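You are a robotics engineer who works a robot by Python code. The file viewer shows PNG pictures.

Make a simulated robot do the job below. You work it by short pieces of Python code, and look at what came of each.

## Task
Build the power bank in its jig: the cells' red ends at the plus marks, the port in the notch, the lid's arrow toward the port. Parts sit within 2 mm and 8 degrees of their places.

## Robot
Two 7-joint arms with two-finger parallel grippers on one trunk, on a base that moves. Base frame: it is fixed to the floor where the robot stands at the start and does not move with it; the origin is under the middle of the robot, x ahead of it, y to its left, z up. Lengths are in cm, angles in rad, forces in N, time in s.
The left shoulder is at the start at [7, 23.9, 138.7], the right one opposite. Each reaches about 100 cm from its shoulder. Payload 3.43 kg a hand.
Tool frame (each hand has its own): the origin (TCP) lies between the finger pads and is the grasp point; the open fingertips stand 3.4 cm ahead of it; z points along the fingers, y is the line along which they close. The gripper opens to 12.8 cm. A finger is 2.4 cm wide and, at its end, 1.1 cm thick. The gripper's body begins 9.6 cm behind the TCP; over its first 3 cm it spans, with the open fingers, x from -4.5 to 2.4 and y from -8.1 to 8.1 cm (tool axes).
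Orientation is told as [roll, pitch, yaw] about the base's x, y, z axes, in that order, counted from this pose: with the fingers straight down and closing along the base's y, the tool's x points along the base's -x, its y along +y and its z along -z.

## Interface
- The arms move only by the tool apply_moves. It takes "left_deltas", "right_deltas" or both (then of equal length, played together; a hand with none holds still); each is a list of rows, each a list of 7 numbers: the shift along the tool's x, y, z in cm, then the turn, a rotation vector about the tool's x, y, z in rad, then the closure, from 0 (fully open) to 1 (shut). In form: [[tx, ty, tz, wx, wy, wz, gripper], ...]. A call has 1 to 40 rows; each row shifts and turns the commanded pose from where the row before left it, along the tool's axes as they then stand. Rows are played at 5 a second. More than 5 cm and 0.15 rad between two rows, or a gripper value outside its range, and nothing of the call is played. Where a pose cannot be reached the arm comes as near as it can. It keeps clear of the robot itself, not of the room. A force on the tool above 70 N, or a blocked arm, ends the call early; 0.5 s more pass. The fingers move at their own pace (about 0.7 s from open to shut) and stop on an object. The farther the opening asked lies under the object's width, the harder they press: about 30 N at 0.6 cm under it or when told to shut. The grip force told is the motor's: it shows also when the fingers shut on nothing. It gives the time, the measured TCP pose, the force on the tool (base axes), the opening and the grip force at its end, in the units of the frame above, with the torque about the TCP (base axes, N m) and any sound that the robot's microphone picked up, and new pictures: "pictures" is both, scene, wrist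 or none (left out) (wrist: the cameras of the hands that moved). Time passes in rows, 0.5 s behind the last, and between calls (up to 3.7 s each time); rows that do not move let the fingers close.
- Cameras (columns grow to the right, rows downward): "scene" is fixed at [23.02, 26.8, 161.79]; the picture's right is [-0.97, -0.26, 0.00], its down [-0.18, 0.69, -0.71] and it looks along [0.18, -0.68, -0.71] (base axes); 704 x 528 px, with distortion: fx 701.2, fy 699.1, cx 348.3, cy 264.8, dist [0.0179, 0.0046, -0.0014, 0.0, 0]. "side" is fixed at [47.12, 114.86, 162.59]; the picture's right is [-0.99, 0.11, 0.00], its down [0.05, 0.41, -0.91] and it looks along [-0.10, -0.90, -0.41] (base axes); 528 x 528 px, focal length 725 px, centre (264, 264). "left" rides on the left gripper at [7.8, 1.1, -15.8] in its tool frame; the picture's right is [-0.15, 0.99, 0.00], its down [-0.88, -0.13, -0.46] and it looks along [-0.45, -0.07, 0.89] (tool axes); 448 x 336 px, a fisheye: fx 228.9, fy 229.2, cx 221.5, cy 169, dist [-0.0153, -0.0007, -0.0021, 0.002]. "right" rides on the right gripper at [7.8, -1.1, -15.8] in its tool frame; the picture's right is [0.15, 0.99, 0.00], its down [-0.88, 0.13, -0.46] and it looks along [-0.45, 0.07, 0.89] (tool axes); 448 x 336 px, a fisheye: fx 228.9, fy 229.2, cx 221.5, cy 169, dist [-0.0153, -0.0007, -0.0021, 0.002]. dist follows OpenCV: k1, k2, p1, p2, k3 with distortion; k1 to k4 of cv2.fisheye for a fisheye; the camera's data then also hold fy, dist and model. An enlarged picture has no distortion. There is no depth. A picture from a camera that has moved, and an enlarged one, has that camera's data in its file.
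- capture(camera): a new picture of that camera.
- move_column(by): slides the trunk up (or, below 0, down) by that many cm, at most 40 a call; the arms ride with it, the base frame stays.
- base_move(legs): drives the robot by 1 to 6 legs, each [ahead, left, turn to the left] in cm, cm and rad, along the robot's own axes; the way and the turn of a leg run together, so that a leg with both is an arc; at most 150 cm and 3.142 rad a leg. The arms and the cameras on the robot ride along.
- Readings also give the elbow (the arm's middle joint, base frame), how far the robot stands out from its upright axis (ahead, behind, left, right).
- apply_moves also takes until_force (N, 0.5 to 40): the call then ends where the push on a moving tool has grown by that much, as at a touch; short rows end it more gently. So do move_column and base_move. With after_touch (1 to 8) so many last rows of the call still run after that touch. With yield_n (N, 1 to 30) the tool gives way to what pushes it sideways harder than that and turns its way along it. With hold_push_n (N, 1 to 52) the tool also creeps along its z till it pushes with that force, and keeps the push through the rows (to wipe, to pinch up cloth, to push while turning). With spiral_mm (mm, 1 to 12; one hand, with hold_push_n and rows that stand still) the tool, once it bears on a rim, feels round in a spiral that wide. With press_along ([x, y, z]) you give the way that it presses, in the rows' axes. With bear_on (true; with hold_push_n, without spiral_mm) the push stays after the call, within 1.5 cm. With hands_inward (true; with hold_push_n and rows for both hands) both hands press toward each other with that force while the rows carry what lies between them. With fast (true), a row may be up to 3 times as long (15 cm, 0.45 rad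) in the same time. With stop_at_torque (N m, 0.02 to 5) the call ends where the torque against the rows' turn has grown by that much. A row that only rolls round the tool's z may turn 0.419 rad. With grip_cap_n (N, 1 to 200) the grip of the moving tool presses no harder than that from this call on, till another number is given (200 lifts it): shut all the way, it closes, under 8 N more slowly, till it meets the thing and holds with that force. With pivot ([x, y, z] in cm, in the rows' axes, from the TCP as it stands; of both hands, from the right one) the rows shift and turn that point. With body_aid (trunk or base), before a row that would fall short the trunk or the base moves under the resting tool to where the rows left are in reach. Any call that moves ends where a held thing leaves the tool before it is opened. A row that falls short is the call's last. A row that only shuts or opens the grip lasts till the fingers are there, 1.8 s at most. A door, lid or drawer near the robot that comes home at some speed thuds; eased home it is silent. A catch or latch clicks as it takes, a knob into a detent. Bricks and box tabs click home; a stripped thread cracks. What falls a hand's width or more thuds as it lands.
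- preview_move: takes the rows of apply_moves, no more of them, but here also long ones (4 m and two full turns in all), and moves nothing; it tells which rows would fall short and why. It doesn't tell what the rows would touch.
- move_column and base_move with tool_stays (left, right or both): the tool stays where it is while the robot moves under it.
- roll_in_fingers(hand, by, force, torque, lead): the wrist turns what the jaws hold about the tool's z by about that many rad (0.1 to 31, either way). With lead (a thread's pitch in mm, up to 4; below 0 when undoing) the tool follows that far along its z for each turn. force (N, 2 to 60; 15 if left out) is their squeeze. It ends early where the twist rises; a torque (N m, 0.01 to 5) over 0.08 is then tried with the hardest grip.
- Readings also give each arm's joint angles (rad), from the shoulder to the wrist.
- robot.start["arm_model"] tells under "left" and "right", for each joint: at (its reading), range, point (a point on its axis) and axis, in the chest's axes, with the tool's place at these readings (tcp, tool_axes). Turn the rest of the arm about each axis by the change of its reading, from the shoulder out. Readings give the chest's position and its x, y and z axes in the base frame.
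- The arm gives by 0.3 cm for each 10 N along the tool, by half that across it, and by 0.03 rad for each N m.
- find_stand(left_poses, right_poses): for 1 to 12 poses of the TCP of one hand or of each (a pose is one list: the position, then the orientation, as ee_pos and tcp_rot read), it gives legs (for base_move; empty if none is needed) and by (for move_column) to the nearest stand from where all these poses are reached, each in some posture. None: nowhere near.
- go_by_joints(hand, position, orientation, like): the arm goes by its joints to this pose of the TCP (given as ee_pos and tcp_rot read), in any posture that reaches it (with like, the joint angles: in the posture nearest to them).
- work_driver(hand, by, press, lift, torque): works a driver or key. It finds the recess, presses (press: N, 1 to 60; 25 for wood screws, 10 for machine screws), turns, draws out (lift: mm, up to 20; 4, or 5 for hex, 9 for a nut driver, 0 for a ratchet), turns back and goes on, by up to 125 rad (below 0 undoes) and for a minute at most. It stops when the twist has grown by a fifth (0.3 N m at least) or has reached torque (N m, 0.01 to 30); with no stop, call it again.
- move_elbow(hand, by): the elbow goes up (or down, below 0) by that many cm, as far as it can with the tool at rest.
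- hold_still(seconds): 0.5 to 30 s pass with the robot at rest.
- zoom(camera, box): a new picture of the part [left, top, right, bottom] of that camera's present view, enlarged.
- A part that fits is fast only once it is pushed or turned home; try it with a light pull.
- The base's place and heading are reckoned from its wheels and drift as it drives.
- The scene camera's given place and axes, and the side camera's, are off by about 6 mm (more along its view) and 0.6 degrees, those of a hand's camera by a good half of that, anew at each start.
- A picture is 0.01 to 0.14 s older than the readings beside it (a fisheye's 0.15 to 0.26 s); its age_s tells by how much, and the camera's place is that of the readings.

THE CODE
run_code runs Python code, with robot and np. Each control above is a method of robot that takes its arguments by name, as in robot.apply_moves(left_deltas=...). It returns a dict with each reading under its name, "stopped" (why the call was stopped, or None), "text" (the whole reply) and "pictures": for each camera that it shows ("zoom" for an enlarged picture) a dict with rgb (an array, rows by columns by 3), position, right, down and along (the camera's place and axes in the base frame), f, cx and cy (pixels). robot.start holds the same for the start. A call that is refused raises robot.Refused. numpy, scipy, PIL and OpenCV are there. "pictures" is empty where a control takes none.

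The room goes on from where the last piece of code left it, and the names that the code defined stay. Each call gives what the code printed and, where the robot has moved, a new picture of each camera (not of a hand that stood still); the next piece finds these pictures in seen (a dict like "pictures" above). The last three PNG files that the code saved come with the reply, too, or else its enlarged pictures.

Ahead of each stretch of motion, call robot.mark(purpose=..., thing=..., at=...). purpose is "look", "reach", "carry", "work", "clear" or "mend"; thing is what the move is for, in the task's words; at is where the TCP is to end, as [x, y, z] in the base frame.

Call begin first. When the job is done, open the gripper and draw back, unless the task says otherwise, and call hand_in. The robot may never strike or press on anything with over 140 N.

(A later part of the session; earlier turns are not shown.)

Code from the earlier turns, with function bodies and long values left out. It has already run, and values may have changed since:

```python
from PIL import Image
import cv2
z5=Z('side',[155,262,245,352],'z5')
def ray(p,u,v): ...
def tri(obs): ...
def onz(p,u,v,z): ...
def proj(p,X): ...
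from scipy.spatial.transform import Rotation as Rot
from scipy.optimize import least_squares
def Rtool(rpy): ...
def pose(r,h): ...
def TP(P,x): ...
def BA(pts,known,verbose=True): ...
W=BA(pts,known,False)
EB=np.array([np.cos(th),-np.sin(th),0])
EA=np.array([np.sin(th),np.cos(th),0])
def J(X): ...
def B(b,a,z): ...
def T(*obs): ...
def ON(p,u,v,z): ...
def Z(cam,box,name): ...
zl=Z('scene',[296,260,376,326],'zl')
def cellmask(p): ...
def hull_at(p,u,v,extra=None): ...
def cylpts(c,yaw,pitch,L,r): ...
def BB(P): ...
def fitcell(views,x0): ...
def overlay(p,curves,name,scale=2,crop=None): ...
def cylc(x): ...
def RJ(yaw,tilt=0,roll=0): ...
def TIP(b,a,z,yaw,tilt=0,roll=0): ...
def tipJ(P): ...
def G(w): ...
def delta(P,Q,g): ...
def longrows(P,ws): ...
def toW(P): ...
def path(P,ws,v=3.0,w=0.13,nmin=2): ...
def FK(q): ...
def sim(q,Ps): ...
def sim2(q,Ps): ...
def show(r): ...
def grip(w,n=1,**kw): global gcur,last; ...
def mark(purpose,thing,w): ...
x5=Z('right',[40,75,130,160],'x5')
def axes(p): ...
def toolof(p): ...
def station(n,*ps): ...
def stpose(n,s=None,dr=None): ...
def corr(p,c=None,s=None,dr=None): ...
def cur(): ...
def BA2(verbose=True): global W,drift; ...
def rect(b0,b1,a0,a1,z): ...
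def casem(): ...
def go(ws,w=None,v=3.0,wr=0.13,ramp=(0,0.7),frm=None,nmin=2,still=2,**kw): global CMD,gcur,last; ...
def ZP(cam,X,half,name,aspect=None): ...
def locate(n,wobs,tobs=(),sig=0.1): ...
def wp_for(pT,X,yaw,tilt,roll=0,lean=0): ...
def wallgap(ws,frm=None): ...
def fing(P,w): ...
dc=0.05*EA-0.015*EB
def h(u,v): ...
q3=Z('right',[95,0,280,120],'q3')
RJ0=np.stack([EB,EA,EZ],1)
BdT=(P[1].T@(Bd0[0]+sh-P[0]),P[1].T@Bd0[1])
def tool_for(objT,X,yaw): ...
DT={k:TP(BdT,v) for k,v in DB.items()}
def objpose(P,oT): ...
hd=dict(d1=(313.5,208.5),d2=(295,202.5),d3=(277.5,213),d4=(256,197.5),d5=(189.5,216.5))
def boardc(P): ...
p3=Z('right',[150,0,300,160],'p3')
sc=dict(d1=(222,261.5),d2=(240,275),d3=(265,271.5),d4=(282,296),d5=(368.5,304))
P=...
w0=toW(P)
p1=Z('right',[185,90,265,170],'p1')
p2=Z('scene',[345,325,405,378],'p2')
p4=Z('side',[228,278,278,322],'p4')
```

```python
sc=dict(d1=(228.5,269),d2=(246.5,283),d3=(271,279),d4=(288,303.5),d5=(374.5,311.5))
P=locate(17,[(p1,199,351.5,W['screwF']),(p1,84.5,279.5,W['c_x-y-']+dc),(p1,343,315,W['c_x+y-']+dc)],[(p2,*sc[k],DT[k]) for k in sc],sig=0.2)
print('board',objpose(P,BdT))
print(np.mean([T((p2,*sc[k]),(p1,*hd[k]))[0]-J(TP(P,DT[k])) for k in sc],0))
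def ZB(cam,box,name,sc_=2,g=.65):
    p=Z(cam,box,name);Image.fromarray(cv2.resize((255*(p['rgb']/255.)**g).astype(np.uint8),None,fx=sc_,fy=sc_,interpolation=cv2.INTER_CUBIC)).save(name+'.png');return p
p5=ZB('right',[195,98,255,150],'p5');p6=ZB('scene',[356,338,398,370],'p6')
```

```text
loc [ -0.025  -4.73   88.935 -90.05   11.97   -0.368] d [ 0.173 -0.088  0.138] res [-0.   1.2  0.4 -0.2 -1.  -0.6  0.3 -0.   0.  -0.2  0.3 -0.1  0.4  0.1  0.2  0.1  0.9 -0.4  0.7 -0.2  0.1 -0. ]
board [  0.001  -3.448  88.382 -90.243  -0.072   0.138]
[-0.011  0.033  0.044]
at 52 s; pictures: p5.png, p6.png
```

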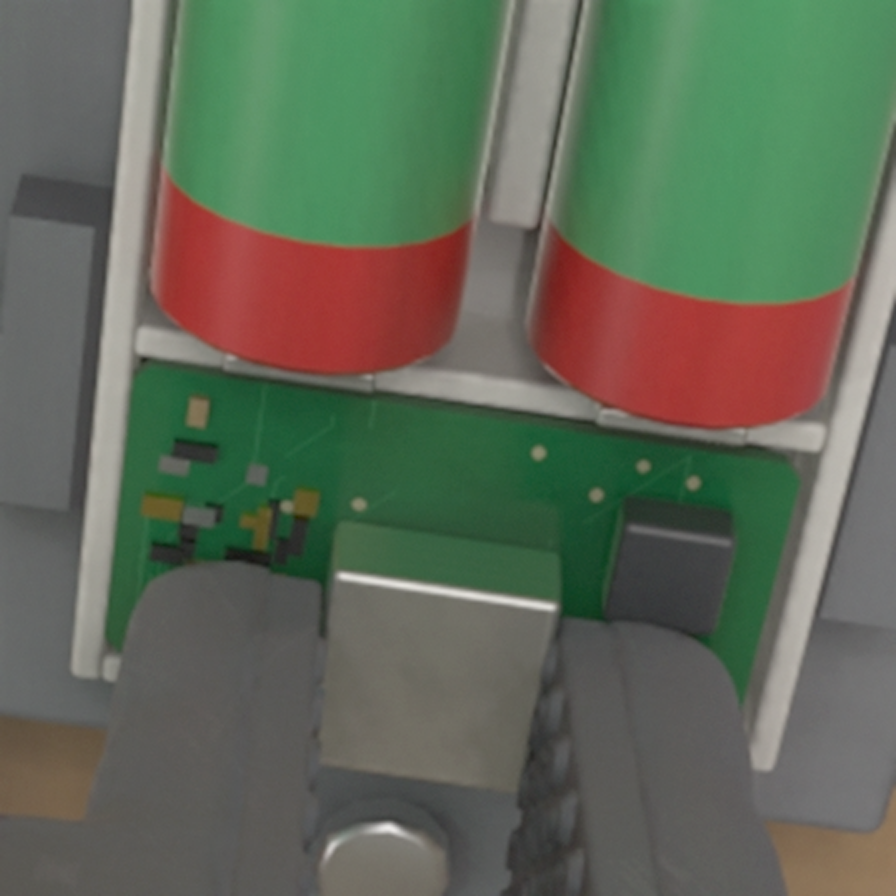

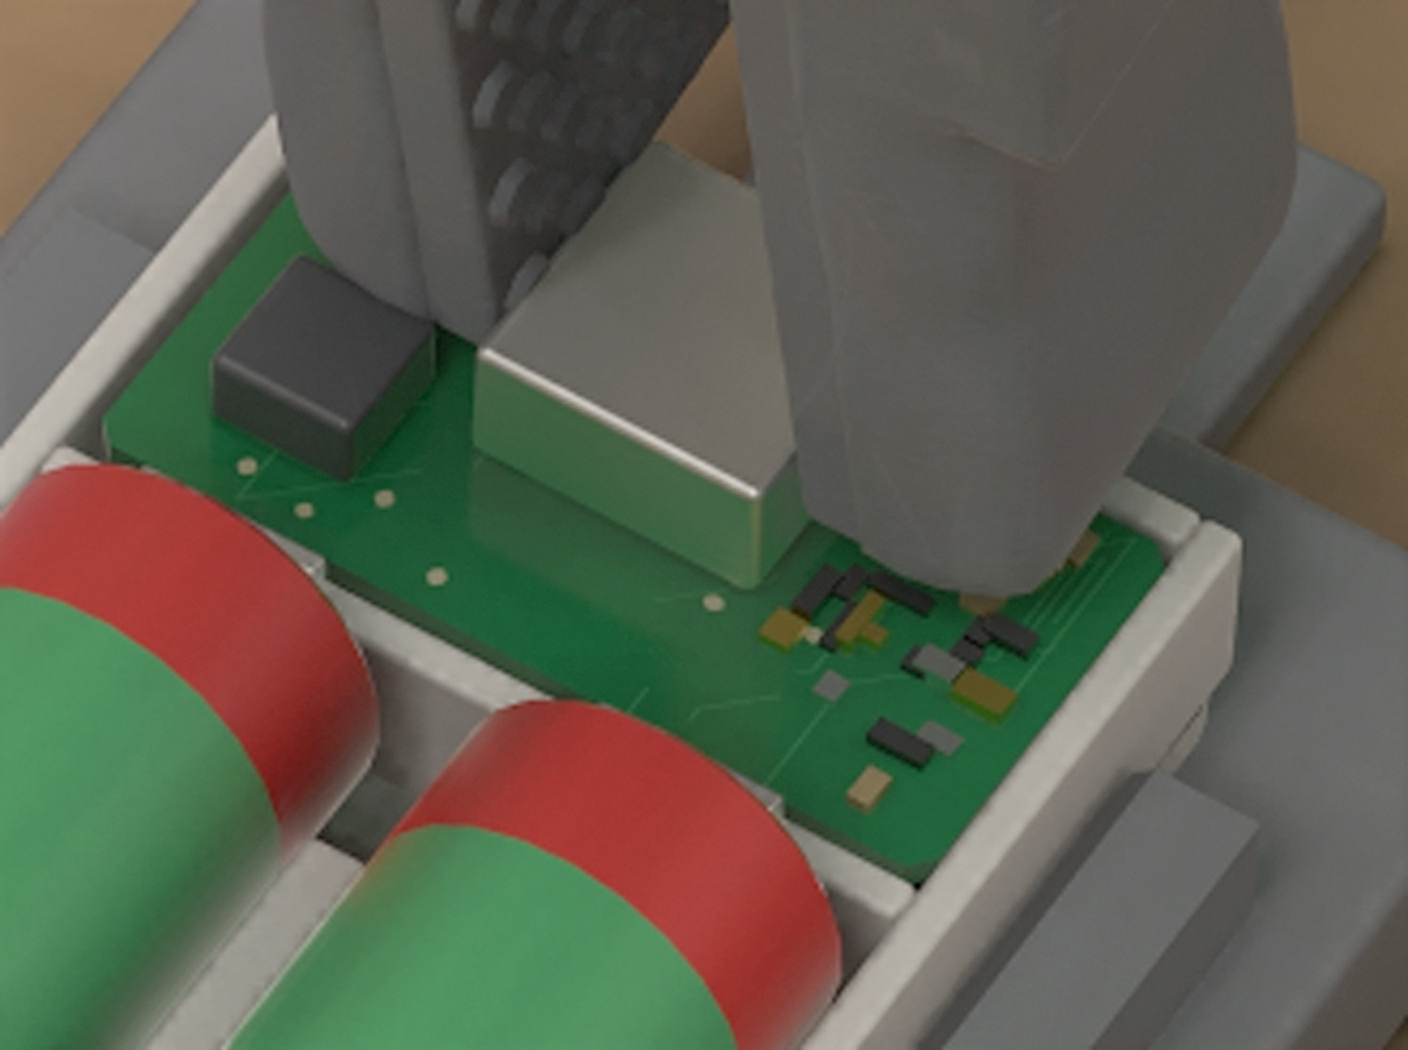

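```python
w0=toW(P)
mark('work','board with the port',w0+[.025,-.06,-.53,0,0,0])
go([w0+[.025,-.06,0,0.1,0,0],w0+[.025,-.065,-.55,0.1,0,0]],v=0.12,frm=P,until_force=6)
p1=Z('right',[185,90,265,170],'p1');p2=Z('scene',[345,325,405,378],'p2');p4=Z('side',[228,278,278,322],'p4');station(18,p1)
```

```text
9 rows
tip [ -0.043  -4.995  88.405 -89.446  12.032  -0.172] w 1.32 grip 12.3 F(b,a,z) [-0.762  0.373  2.9  ] T [0.01, 0.06, -0.03] stopped None
  elbow [-16.6   -22.136 134.26 ] [-0.408, 1.508, -0.321, 2.154, 0.944, -1.203, 2.674] chest [3.54, 23.66, 138.43]
  >> right joints allow a turn about the tool's z of: [1.047, -5.585]
at 54 s; pictures: scene, right, side, p1.png, p2.png, p4.png
```

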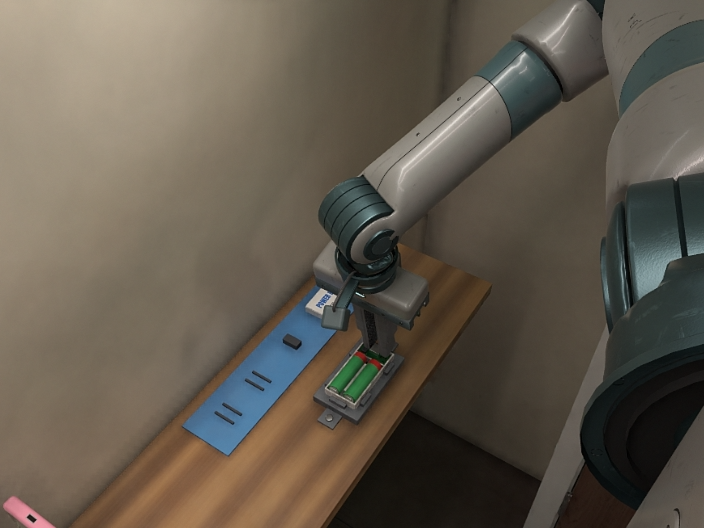

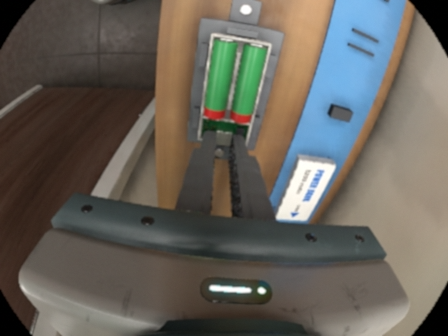

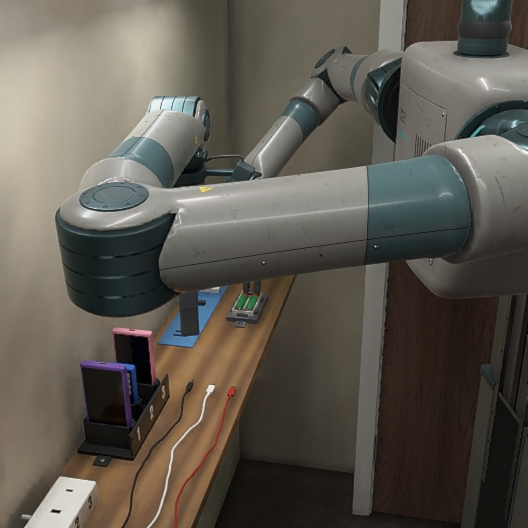

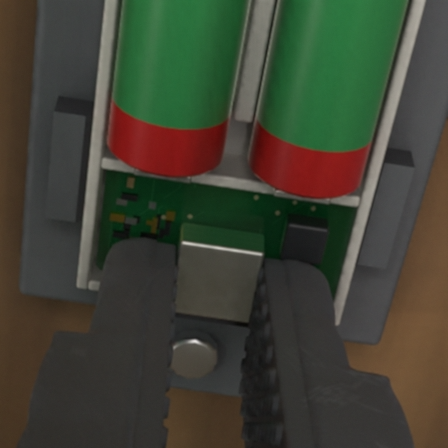

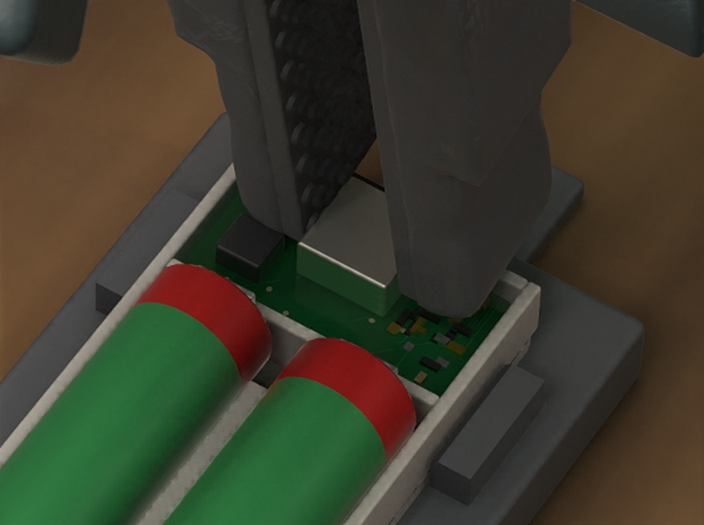

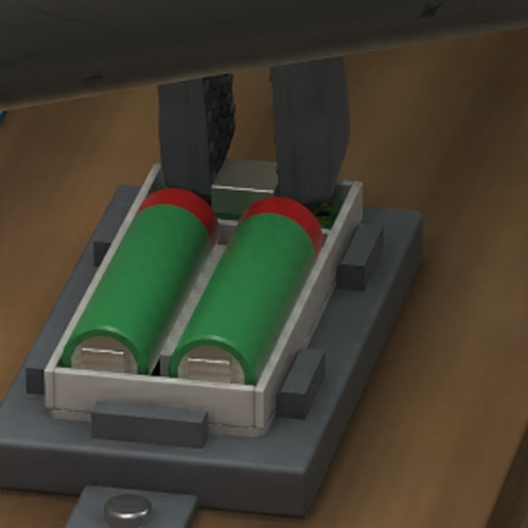

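```python
dc=-0.04*EA+0.0*EB
print('case',ON(p2,541,287,88.31))
P=locate(18,[(p1,194,356,W['screwF']),(p1,78,288,W['c_x-y-']+dc),(p1,342,326,W['c_x+y-']+dc)],[(p2,372,320,DT['d5']),(p2,268.5,288.5,DT['d3']),(p2,286,313,DT['d4'])],sig=0.15)
print('board',objpose(P,BdT))
mark('clear','board with the port',toW(P))
grip(1.72,n=3)
p1=Z('right',[185,90,265,170],'p1');p2=Z('scene',[345,325,405,378],'p2');p4=Z('side',[228,278,278,322],'p4');station(19,p1)
```

```text
case [-2.236 -4.788 88.31 ]
loc [  0.062  -4.837  88.581 -89.553  12.003  -0.257] d [0.2   0.021 0.04 ] res [ 0.1  1.7  0.8 -0.2 -2.1 -0.7  0.8  0.   0.8 -0.3  0.8 -0.1  1.3  0.1  0.3 -0.3  0.  -0.1]
board [  0.076  -3.555  88.028 -89.769  -0.106   0.03 ]
tip [ -0.021  -4.976  88.395 -89.446  12.032  -0.115] w 1.72 grip 0.5 F(b,a,z) [-1.546 -0.424  2.4  ] T [0.0, 0.03, 0.01] stopped None
  elbow [-17.032 -21.83  133.91 ] [-0.405, 1.506, -0.321, 2.154, 0.948, -1.204, 2.67] chest [3.54, 23.66, 138.43]
  >> right joints allow a turn about the tool's z of: [1.047, -5.585]
at 55 s; pictures: scene, right, side, p1.png, p2.png, p4.png
```

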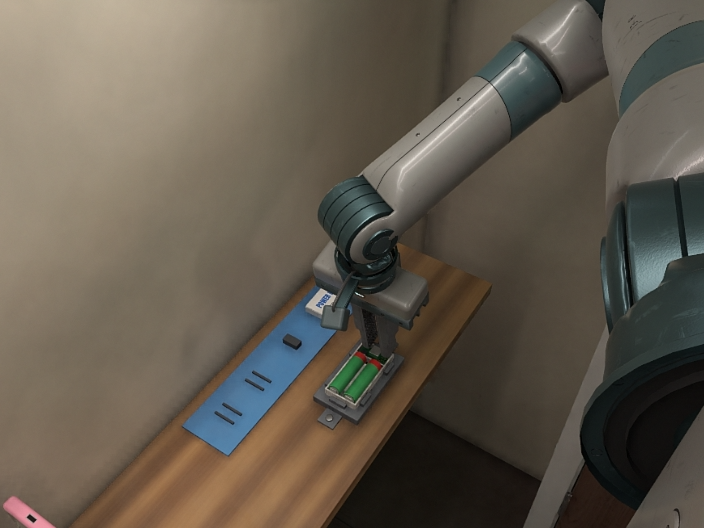

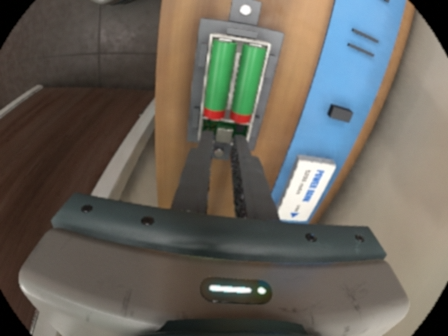

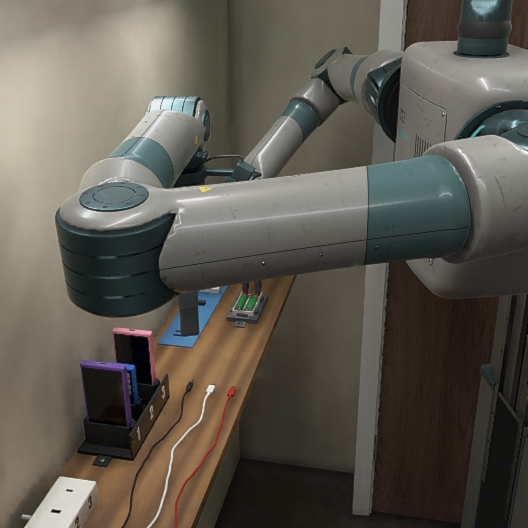

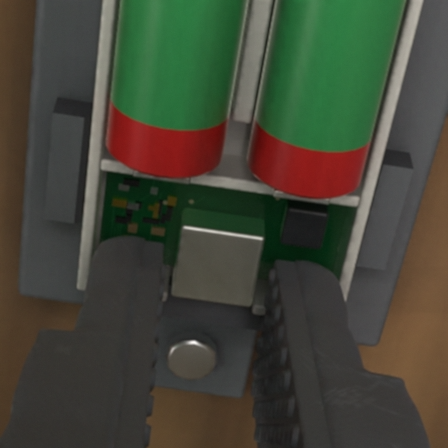

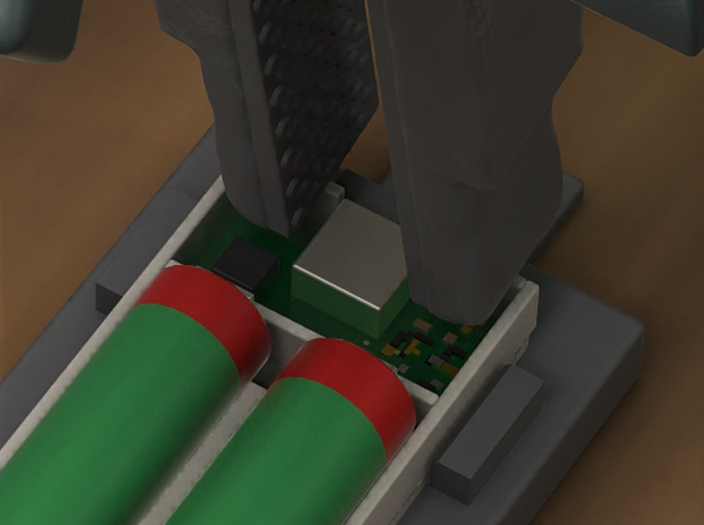

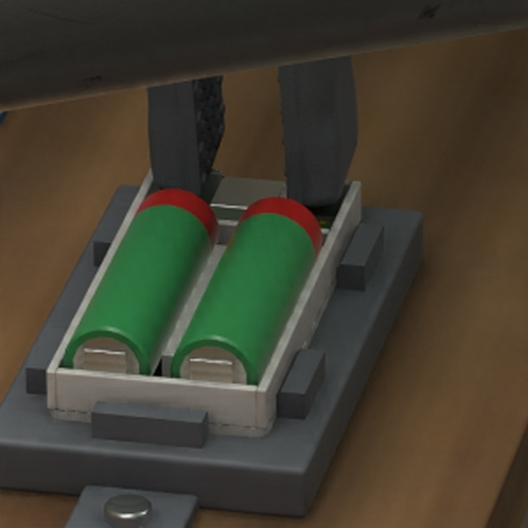

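```python
P=locate(19,[(p1,192,357,W['screwF']),(p1,78,289,W['c_x-y-']+dc)],[(p2,291,239,[1.2,.9,3.4])],sig=0.15)
print(T((p1,263,237),(p2,292,265),(p4,210,205)),T((p1,253,307),(p2,345,199),(p4,222,177)),T((p1,172,295),(p4,285,181)),T((p1,181,227),(p2,380,308)))
print(T((p2,292,265),(p4,210,205)),T((p2,345,199),(p4,222,177)))
# lid on the mat
for q in [(q3,0,314),(q3,214,342),(q3,216,429),(q3,30,408)]: print('q3',ON(*q,87.68))
for q in [(x5,109,174),(x5,398,204),(x5,417,328),(x5,156,303)]: print('x5',ON(*q,87.68))
for q in [(zl,111,369),(zl,326,470),(zl,597,135),(zl,389,43)]: print('zl',ON(*q,87.68))
print(T((zl,111,369),(x5,417,328),(q3,216,429),(z5,262,149)),T((zl,326,470),(x5,398,204),(q3,214,342),(z5,373,158)),T((zl,597,135),(x5,109,174),(q3,0,314),(z5,428,55)),T((zl,389,43),(x5,156,303),(q3,30,408),(z5,320,47)))
print('bottom',T((zl,326,511),(x5,410,197),(z5,374,183)),T((zl,110,409),(x5,427,317),(z5,262,175)))
```

```text
loc [  0.09   -4.829  88.575 -89.512  11.976  -0.167] d [0.204 0.005 0.041] res [ 0.5  1.3 -0.3 -0.7  0.3 -0.6  1.4  0.   0.3 -0.3 -0.1  0. ]
(array([ 0.746, -3.319, 88.227]), [0.03, 0.02, 0.01]) (array([ 0.811, -4.727, 88.17 ]), [0.01, 0.02, 0.02]) (array([-0.594, -4.687, 88.246]), [0.02, 0.02]) (array([-0.654, -3.273, 88.379]), [0.01, 0.01])
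(array([ 0.766, -3.33 , 88.213]), [0.01, 0.01]) (array([ 0.803, -4.698, 88.186]), [0.02, 0.02])
q3 [  8.404 -14.995  87.68 ]
q3 [ 8.093 -5.59  87.68 ]
q3 [12.787 -5.54  87.68 ]
q3 [ 13.168 -15.118  87.68 ]
x5 [  8.576 -15.232  87.68 ]
x5 [ 8.252 -5.677 87.68 ]
x5 [12.839 -5.527 87.68 ]
x5 [ 13.16  -15.124  87.68 ]
zl [12.763 -5.588 87.68 ]
zl [ 8.232 -5.751 87.68 ]
zl [  8.632 -15.276  87.68 ]
zl [ 13.199 -15.149  87.68 ]
(array([12.756, -5.523, 87.738]), [0.04, 0.06, 0.01, 0.02]) (array([ 8.187, -5.635, 87.733]), [0.07, 0.05, 0.12, 0.05]) (array([  8.496, -15.07 ,  87.791]), [0.1, 0.06, 0.16, 0.02]) (array([ 13.152, -15.1  ,  87.715]), [0.03, 0.01, 0.01, 0.01])
bottom (array([ 8.261, -5.743, 86.56 ]), [0.01, 0.0, 0.01]) (array([12.839, -5.595, 86.544]), [0.01, 0.02, 0.02])
at 55 s; pictures: none, as the robot has not moved
```

```python
ws=[(0.15,-4.8,90.3,-89,11.5),(5,-8,92.5,-32,6),(10.1,-10.3,91,0,3.2),(10.7,-10.42,88.6,2.3,3)]
print(wallgap(ws,P))
mark('reach','lid',(10.7,-10.42,86.95,2.3,3))
if wallgap(ws,P)>1.2:
    go(ws,w=11.0,frm=P,ramp=(0.22,0.7),still=4)
    l1=Z('right',[130,75,315,195],'l1');l2=Z('scene',[285,240,395,335],'l2');l3=Z('right',[200,0,380,120],'l3');station(20,l1,l3)
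```

```text
1.7692112935827513
22 rows
tip [ 10.43  -10.597  88.345   1.94    2.979  -0.057] w 11.03 grip 0.1 F(b,a,z) [-0.184 -0.697  0.4  ] T [-0.02, -0.04, -0.02] stopped None
  elbow [ -4.576 -14.342 146.33 ] [-0.916, 2.002, -0.232, 1.751, 1.728, -0.328, 0.565] chest [3.58, 23.74, 138.61]
  >> right joints allow a turn about the tool's z of: [3.316, -3.491]
at 59 s; pictures: scene, right, side, l1.png, l2.png, l3.png
```

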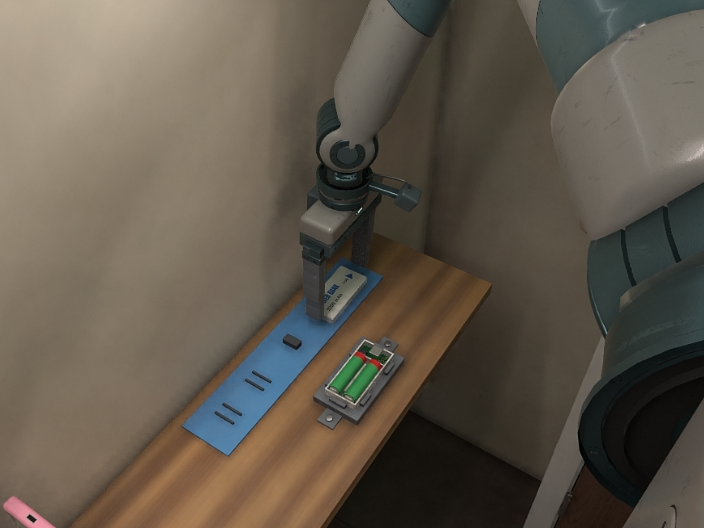

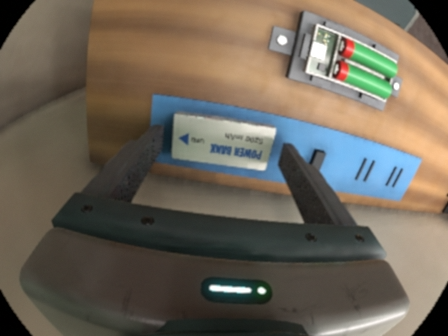

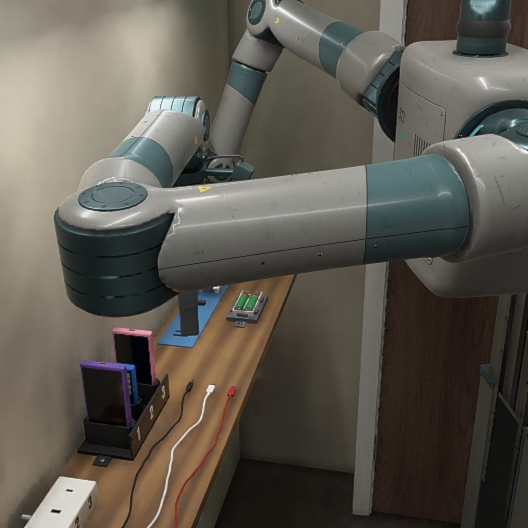

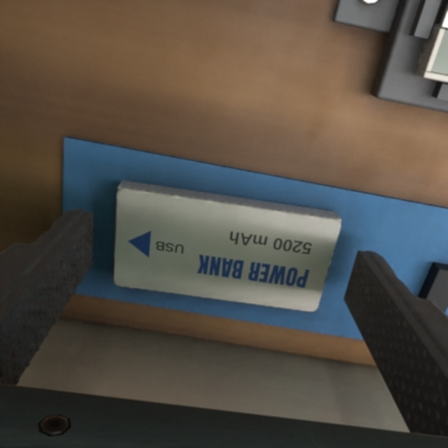

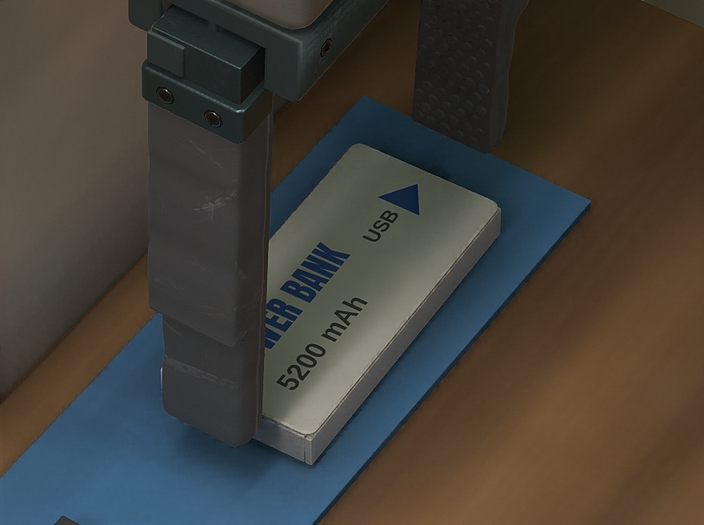

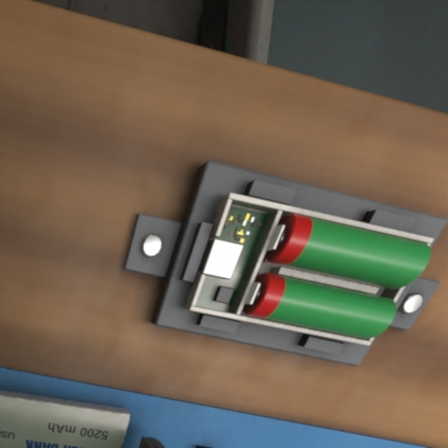

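```python
P=locate(20,[(l3,152,245,W['screwF']),(l3,412,303,W['screwN']),(l1,64,137,W['mat3'])],[(l2,489,154,[1.2,-5.55,3.4]),(l2,414,120,[-1.2,-5.55,3.4])])
l4=ZB('right',[295,18,355,80],'l4');l5=ZB('right',[165,100,285,180],'l5',2,1);station(20,l4,l5)
l6=ZB('scene',[318,332,404,412],'l6')
```

```text
loc [ 10.512 -10.453  88.476   1.901   2.941  -0.039] d [ 0.206 -0.015  0.133] res [-0.   0.7  0.3  0.4  0.7  0.9 -0.2  0.9 -1.  -0.4  2.1 -0.2  1.3  0.2 -0.2 -0.5]
at 59 s; pictures: l4.png, l5.png, l6.png
```

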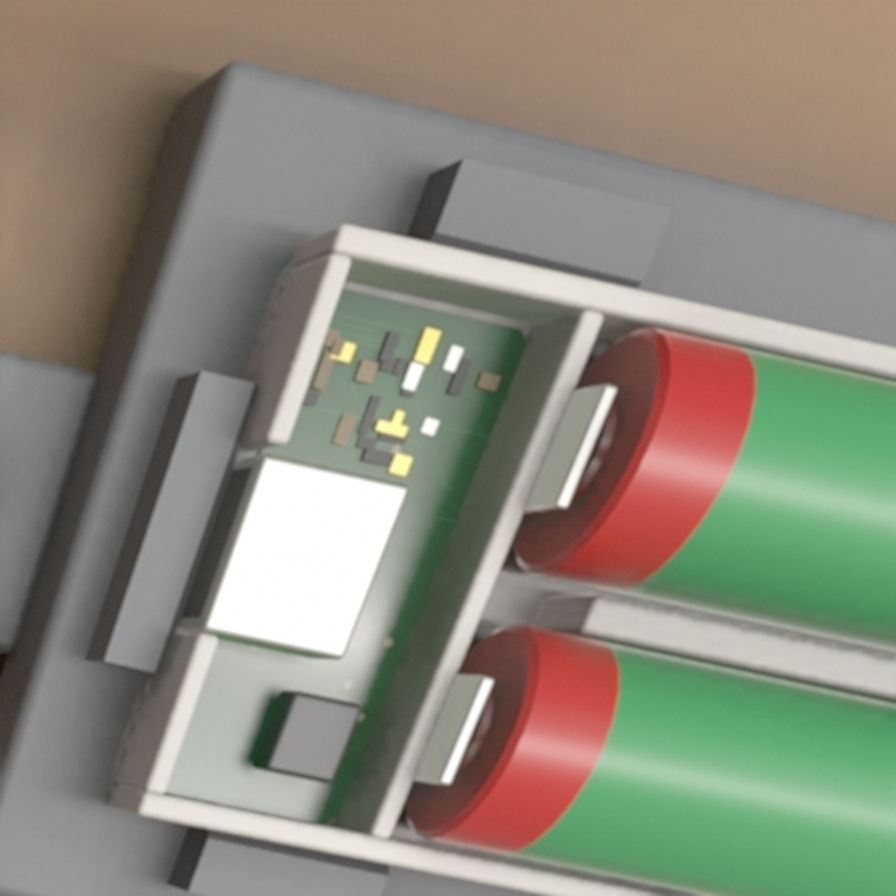

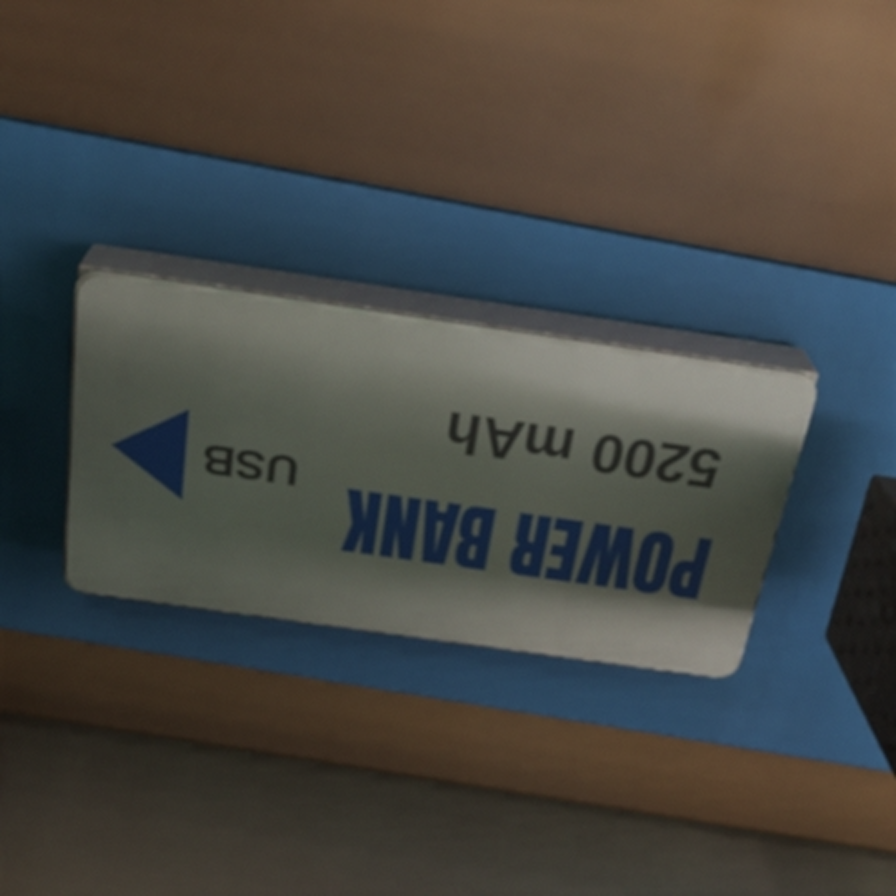

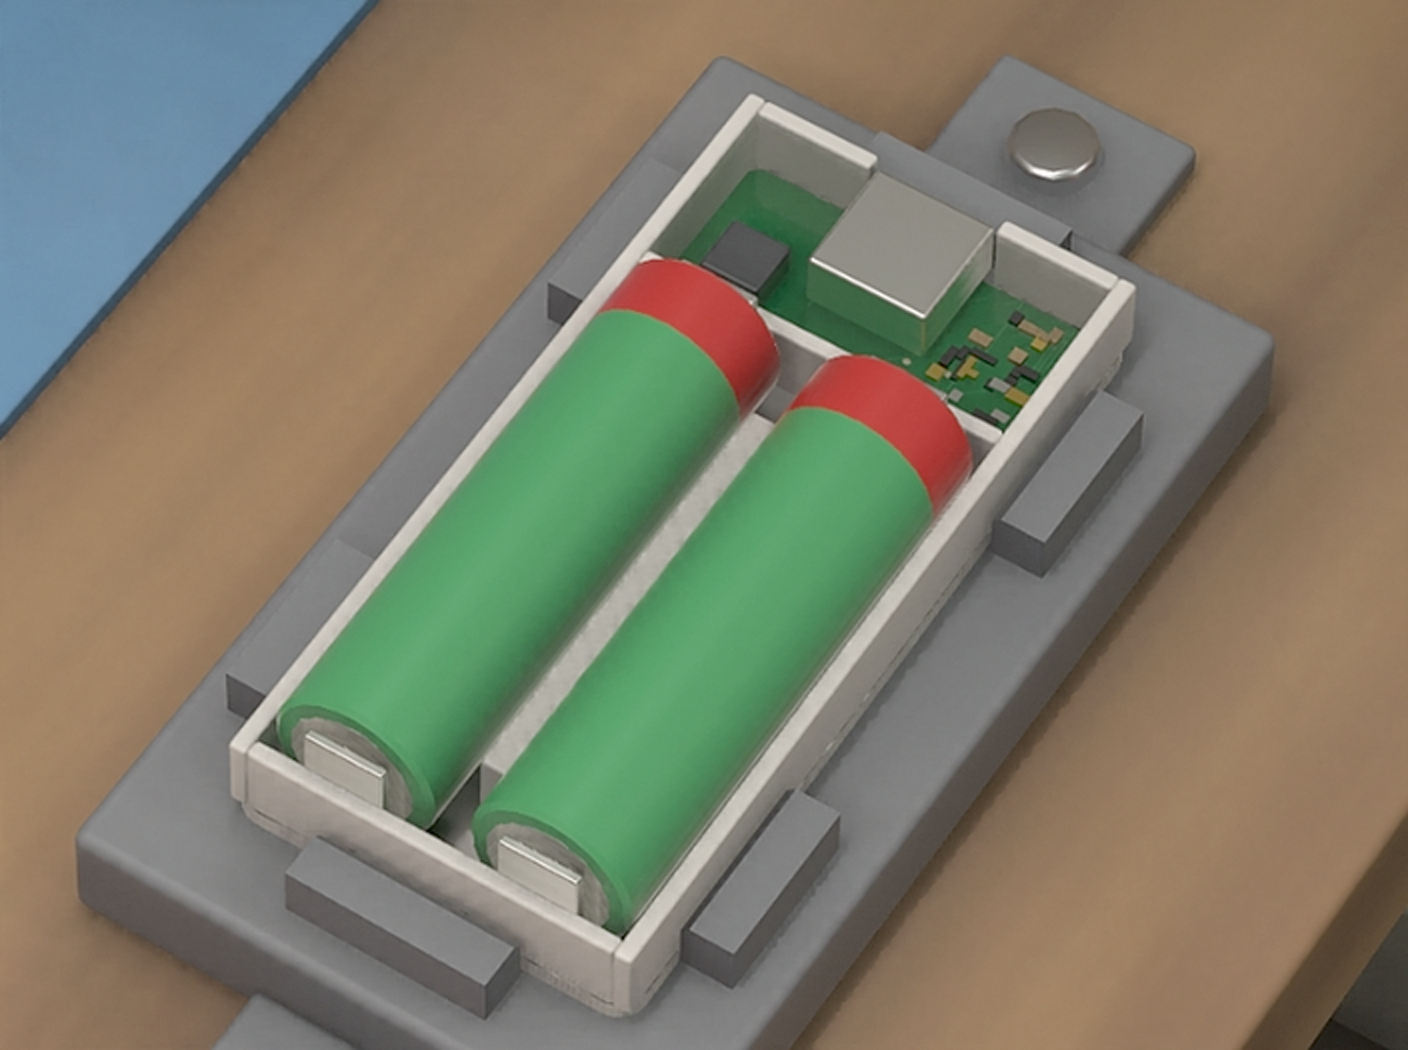

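```python
print('port',T((l4,*h(266,459)),(l6,*h(993,229))),T((l4,*h(407,488)),(l6,*h(922,317))),T((l4,*h(343,655)),(l6,*h(810,259))),T((l4,*h(206,627)),(l6,*h(882,174))))
CC=np.array([ON(l6,*h(*q),88.31) for q in[(229,744),(632,958),(1136,286),(751,93)]]);print(CC,CC.mean(0))
LF={}
for k,a,b in [('tip',(112,445),(479,105)),('ab-',(189,409),(482,151)),('ab+',(182,499),(421,124)),('Pb',(711,537),(235,381)),('Pt',(697,598),(191,358)),('Kt',(342,550),(341,190)),('Kb',(348,489),(381,208)),('s-+',(804,350),(326,511)),('s--',(92,243),(598,177)),('t-+',(818,373),(327,475)),('t--',(79,264),(599,141))]:
    X,r_=T((l5,*h(*a)),(zl,*b));LF[k]=X;print(k,X,r_)
print([ON(l5,*h(*q),87.74) for q in[(100,595),(700,673),(76,300),(66,570),(812,400),(746,655),(120,271),(780,370)]])
```

```text
port (array([-0.563, -4.712, 88.182]), [0.01, 0.01]) (array([-0.569, -3.369, 88.185]), [0.01, 0.01]) (array([ 0.76 , -3.36 , 88.196]), [0.01, 0.01]) (array([ 0.758, -4.705, 88.164]), [0.01, 0.01])
[[ 2.265  4.798 88.31 ]
 [-2.306  4.694 88.31 ]
 [-2.203 -4.805 88.31 ]
 [ 2.371 -4.762 88.31 ]] [ 0.032 -0.019 88.31 ]
tip [ 10.827 -14.645  87.766] [0.01, 0.01]
ab- [ 10.15  -13.707  87.734] [0.01, 0.01]
ab+ [ 11.459 -13.659  87.733] [0.03, 0.03]
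Pb [10.704 -6.542 87.718] [0.03, 0.03]
Pt [11.62  -6.499 87.793] [0.04, 0.04]
Kt [ 11.773 -11.433  87.751] [0.0, 0.0]
Kb [ 10.909 -11.494  87.705] [0.02, 0.02]
s-+ [ 8.255 -5.752 86.555] [0.0, 0.0]
s-- [  8.588 -15.31   86.536] [0.01, 0.01]
t-+ [ 8.231 -5.772 87.528] [0.0, 0.0]
t-- [  8.576 -15.292  87.528] [0.02, 0.02]
[array([ 13.085, -14.62 ,  87.74 ]), array([12.759, -6.129, 87.74 ]), array([  8.955, -15.262,  87.74 ]), array([ 12.783, -15.112,  87.74 ]), array([ 8.533, -5.802, 87.74 ]), array([12.354, -5.571, 87.74 ]), array([  8.485, -14.752,  87.74 ]), array([ 8.219, -6.326, 87.74 ])]
at 59 s; pictures: none, as the robot has not moved
```

```python
go([(10.64,-10.44,87.8,2.1,3),(10.66,-10.44,86.98,2.1,3)],v=0.7,frm=P,still=1)
grip(0,n=3,grip_cap_n=25)
l1=Z('right',[130,75,315,195],'l1');l2=Z('scene',[285,240,395,335],'l2');l3=Z('right',[200,0,380,120],'l3');station(21,l1,l3)
```

```text
4 rows
tip [ 10.647 -10.733  86.905   2.284   2.979   0.458] w 11.03 grip 0.0 F(b,a,z) [-0.189 -0.065 -0.5  ] T [-0.02, 0.0, 0.01] stopped None
  elbow [ -3.305 -13.547 145.43 ] [-1.002, 2.011, -0.183, 1.723, 1.728, -0.298, 0.569] chest [3.57, 23.72, 138.62]
  >> right joints allow a turn about the tool's z of: [3.316, -3.491]
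tip [ 10.633 -10.709  86.884   2.342   2.75    0.057] w 9.54 grip 23.4 F(b,a,z) [-0.095 -0.032  0.4  ] T [0.01, -0.02, 0.0] stopped None
  elbow [ -3.202 -13.723 145.42 ] [-1.002, 2.002, -0.175, 1.719, 1.738, -0.309, 0.553] chest [3.57, 23.73, 138.62]
  >> right joints allow a turn about the tool's z of: [3.316, -3.491]
at 61 s; pictures: scene, right, side, l1.png, l2.png, l3.png
```

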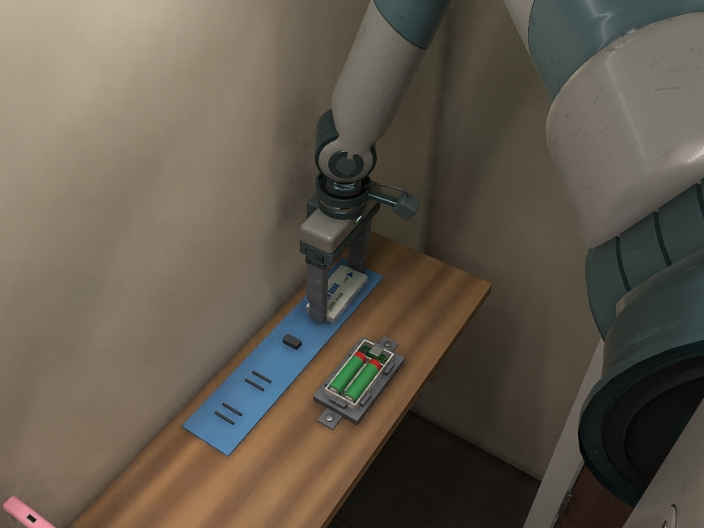

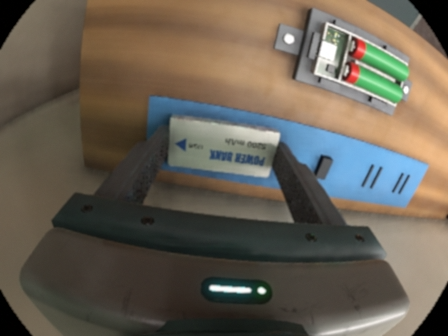

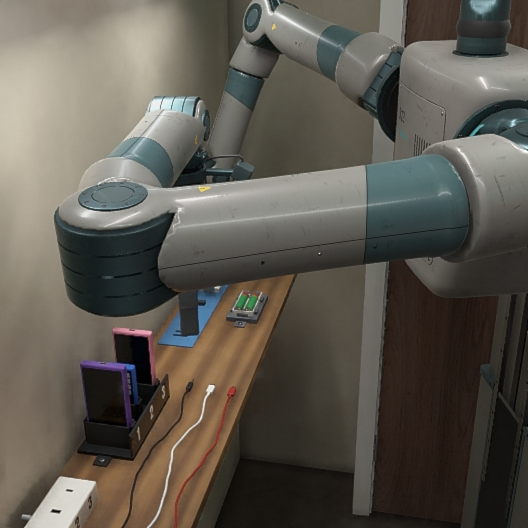

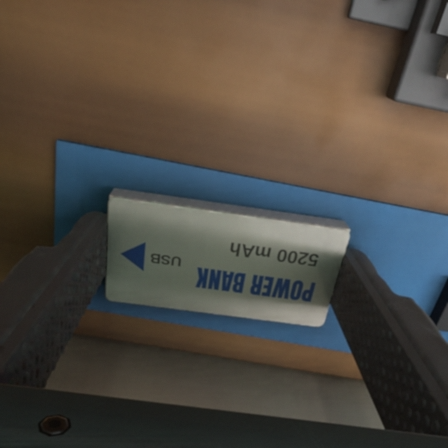

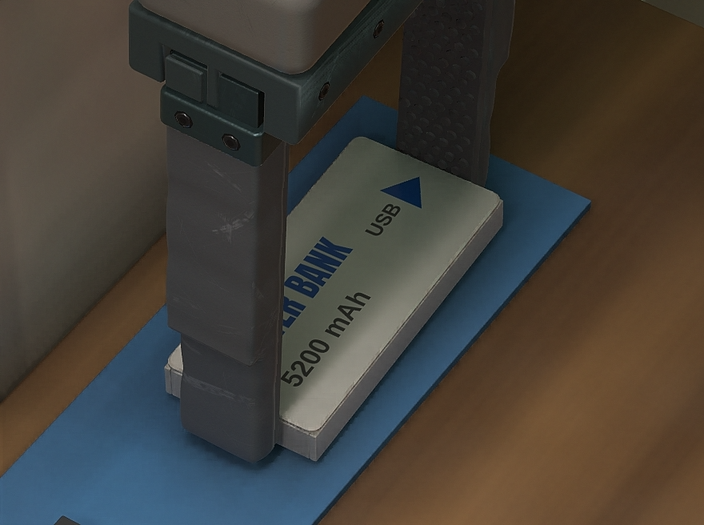

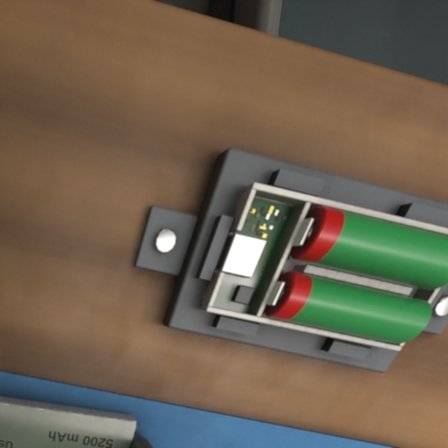

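```python
P=locate(21,[(l3,166,241,W['screwF']),(l1,56,140,W['mat3']),(l3,254,183,B(*CC[2])),(l3,208,311,B(*CC[3]))],[(l2,277,444,[1.2,4.8,3.4])])
L0=(B(10.665,-10.44,86.55),RJ0@Rot.from_euler('z',2.1,degrees=True).as_matrix())
LL={k:L0[1].T@(B(v[0],v[1],87.74 if k[0] not in 's' and k[:2]!='t-' else v[2])-L0[0]) for k,v in LF.items()}
LL['s++']=np.array([2.27,4.77,0]);LL['t++']=np.array([2.27,4.77,0.98])
def fitobj(obs,M,x0):
    def f(x):
        Q=(B(*x[:3]),RJ0@Rot.from_euler('ZYX',x[3:],degrees=True).as_matrix());res=[]
        for p,u,v,k in obs:
            q=corr(p);d=TP(Q,M[k])-q['position'];kk=d@q['along']/p['f'];sg=np.hypot(.02,kk)
            res+=[(d@q['right']-(u-p['cx'])*kk)/sg,(d@q['down']-(v-p['cy'])*kk)/sg]
        return np.r_[res,x[4:]/1.0]
    r=least_squares(f,x0);print('obj',r.x,r.fun.round(1));x=r.x
    return (B(*x[:3]),RJ0@Rot.from_euler('ZYX',x[3:],degrees=True).as_matrix())
hl=[(121,253,'tip'),(146,241,'ab-'),(143,271,'ab+'),(316,283,'Pb'),(195,287,'Kt'),(197,267,'Kb'),(346,221,'s-+'),(114,188,'s--')]
L1=fitobj([(l1,*x) for x in hl]+[(l2,419,176,'tip'),(l2,423,209,'ab-'),(l2,380,190,'ab+'),(l2,316,461,'s-+'),(l2,503,224,'s--'),(l2,165,390,'s++'),(l2,353,249,'Kb')],LL,[10.66,-10.5,86.55,2,0,0])
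LT=(P[1].T@(L1[0]-P[0]),P[1].T@L1[1]);print(LT[0])
wf=tool_for(LT,(0.03,-0.02,89.65),0.65);print(wf)
mark('carry','lid',tool_for(LT,(0.03,-0.02,88.31),0.65))
go([(10.3,-10.2,89.3,2.2,3),(5.5,-5.5,92,1.5,3),(0.5,-0.5,91.5,0.8,3),wf],frm=P,still=4)
k1=Z('right',[130,75,315,195],'k1');k2=Z('scene',[305,325,415,425],'k2');k3=Z('side',[215,272,290,335],'k3');station(22,k1)
```

```text
loc [ 10.673 -10.511  86.877   2.439   2.836   0.174] d [ 0.135 -0.019 -0.138] res [-0.4 -0.1 -0.1  0.6  0.8 -0.9 -1.7  0.3  1.1 -1.1  1.4 -0.2 -1.4 -0.2 -0.   0.5]
obj [ 10.642 -10.526  86.733   2.515  -0.831  -0.66 ] [-0.9  0.7 -0.7  1.  -0.1  0.8  0.2  0.9  0.5  0.5  0.4  1.5  0.2  0.9 -0.6 -0.1  1.1  0.9 -0.2 -0.3  0.4 -0.  -0.2  0.4  0.1  1.7  2.   0.9  0.1 -0.5 -0.8
 -0.7]
[ 0.039 -0.013  3.543]
[ 0.064 -0.008 89.794  0.551  2.003 -0.485]
12 rows
tip [ 0.092  0.018 89.533  0.565  2.235 -0.63 ] w 9.54 grip 23.0 F(b,a,z) [ 0.573 -0.438  0.1  ] T [0.01, -0.01, 0.01] stopped None
  elbow [ -9.101 -18.259 144.29 ] [-0.75, 1.843, -0.234, 2.197, 0.953, -0.648, 1.351] chest [3.52, 23.67, 138.45]
  >> right joints allow a turn about the tool's z of: [1.745, -6.283]
at 64 s; pictures: scene, right, side, k1.png, k2.png, k3.png
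```

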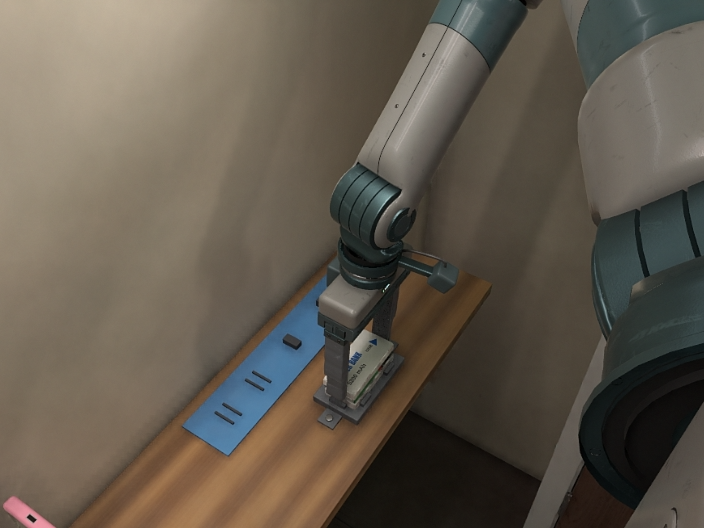

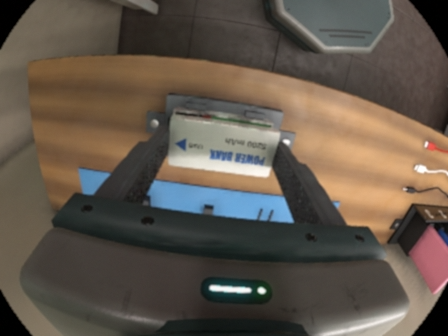

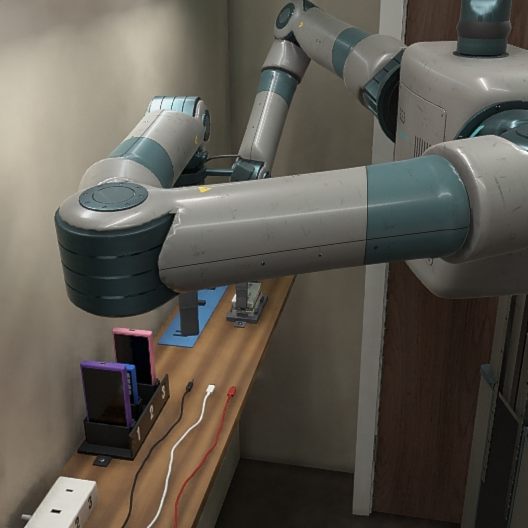

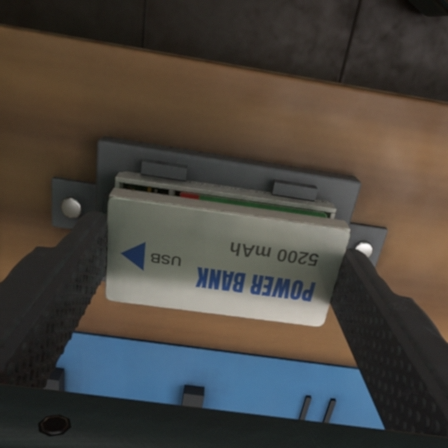

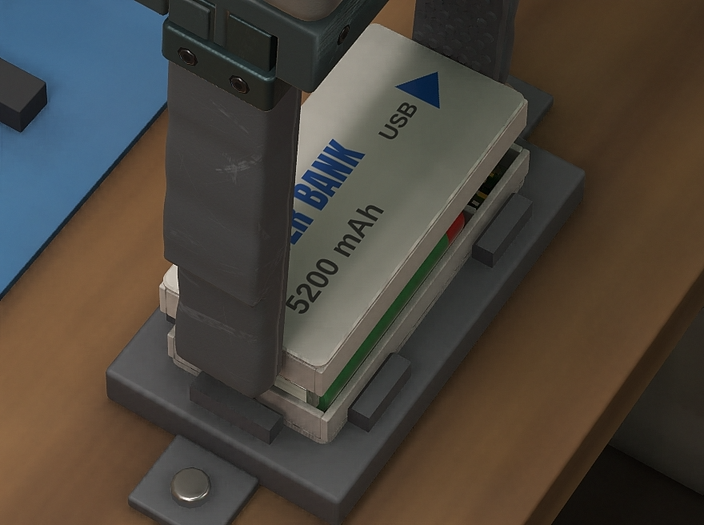

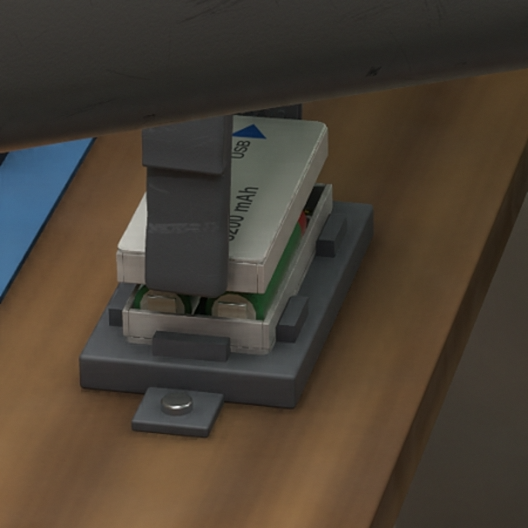

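```python
k4=ZB('right',[142,85,298,165],'k4',3,.8);station(22,k4)
k5=ZB('scene',[316,336,404,410],'k5',2,.8)
k6=ZB('side',[226,280,272,322],'k6',2,.8)
```

```text
at 64 s; pictures: k4.png, k5.png, k6.png
```

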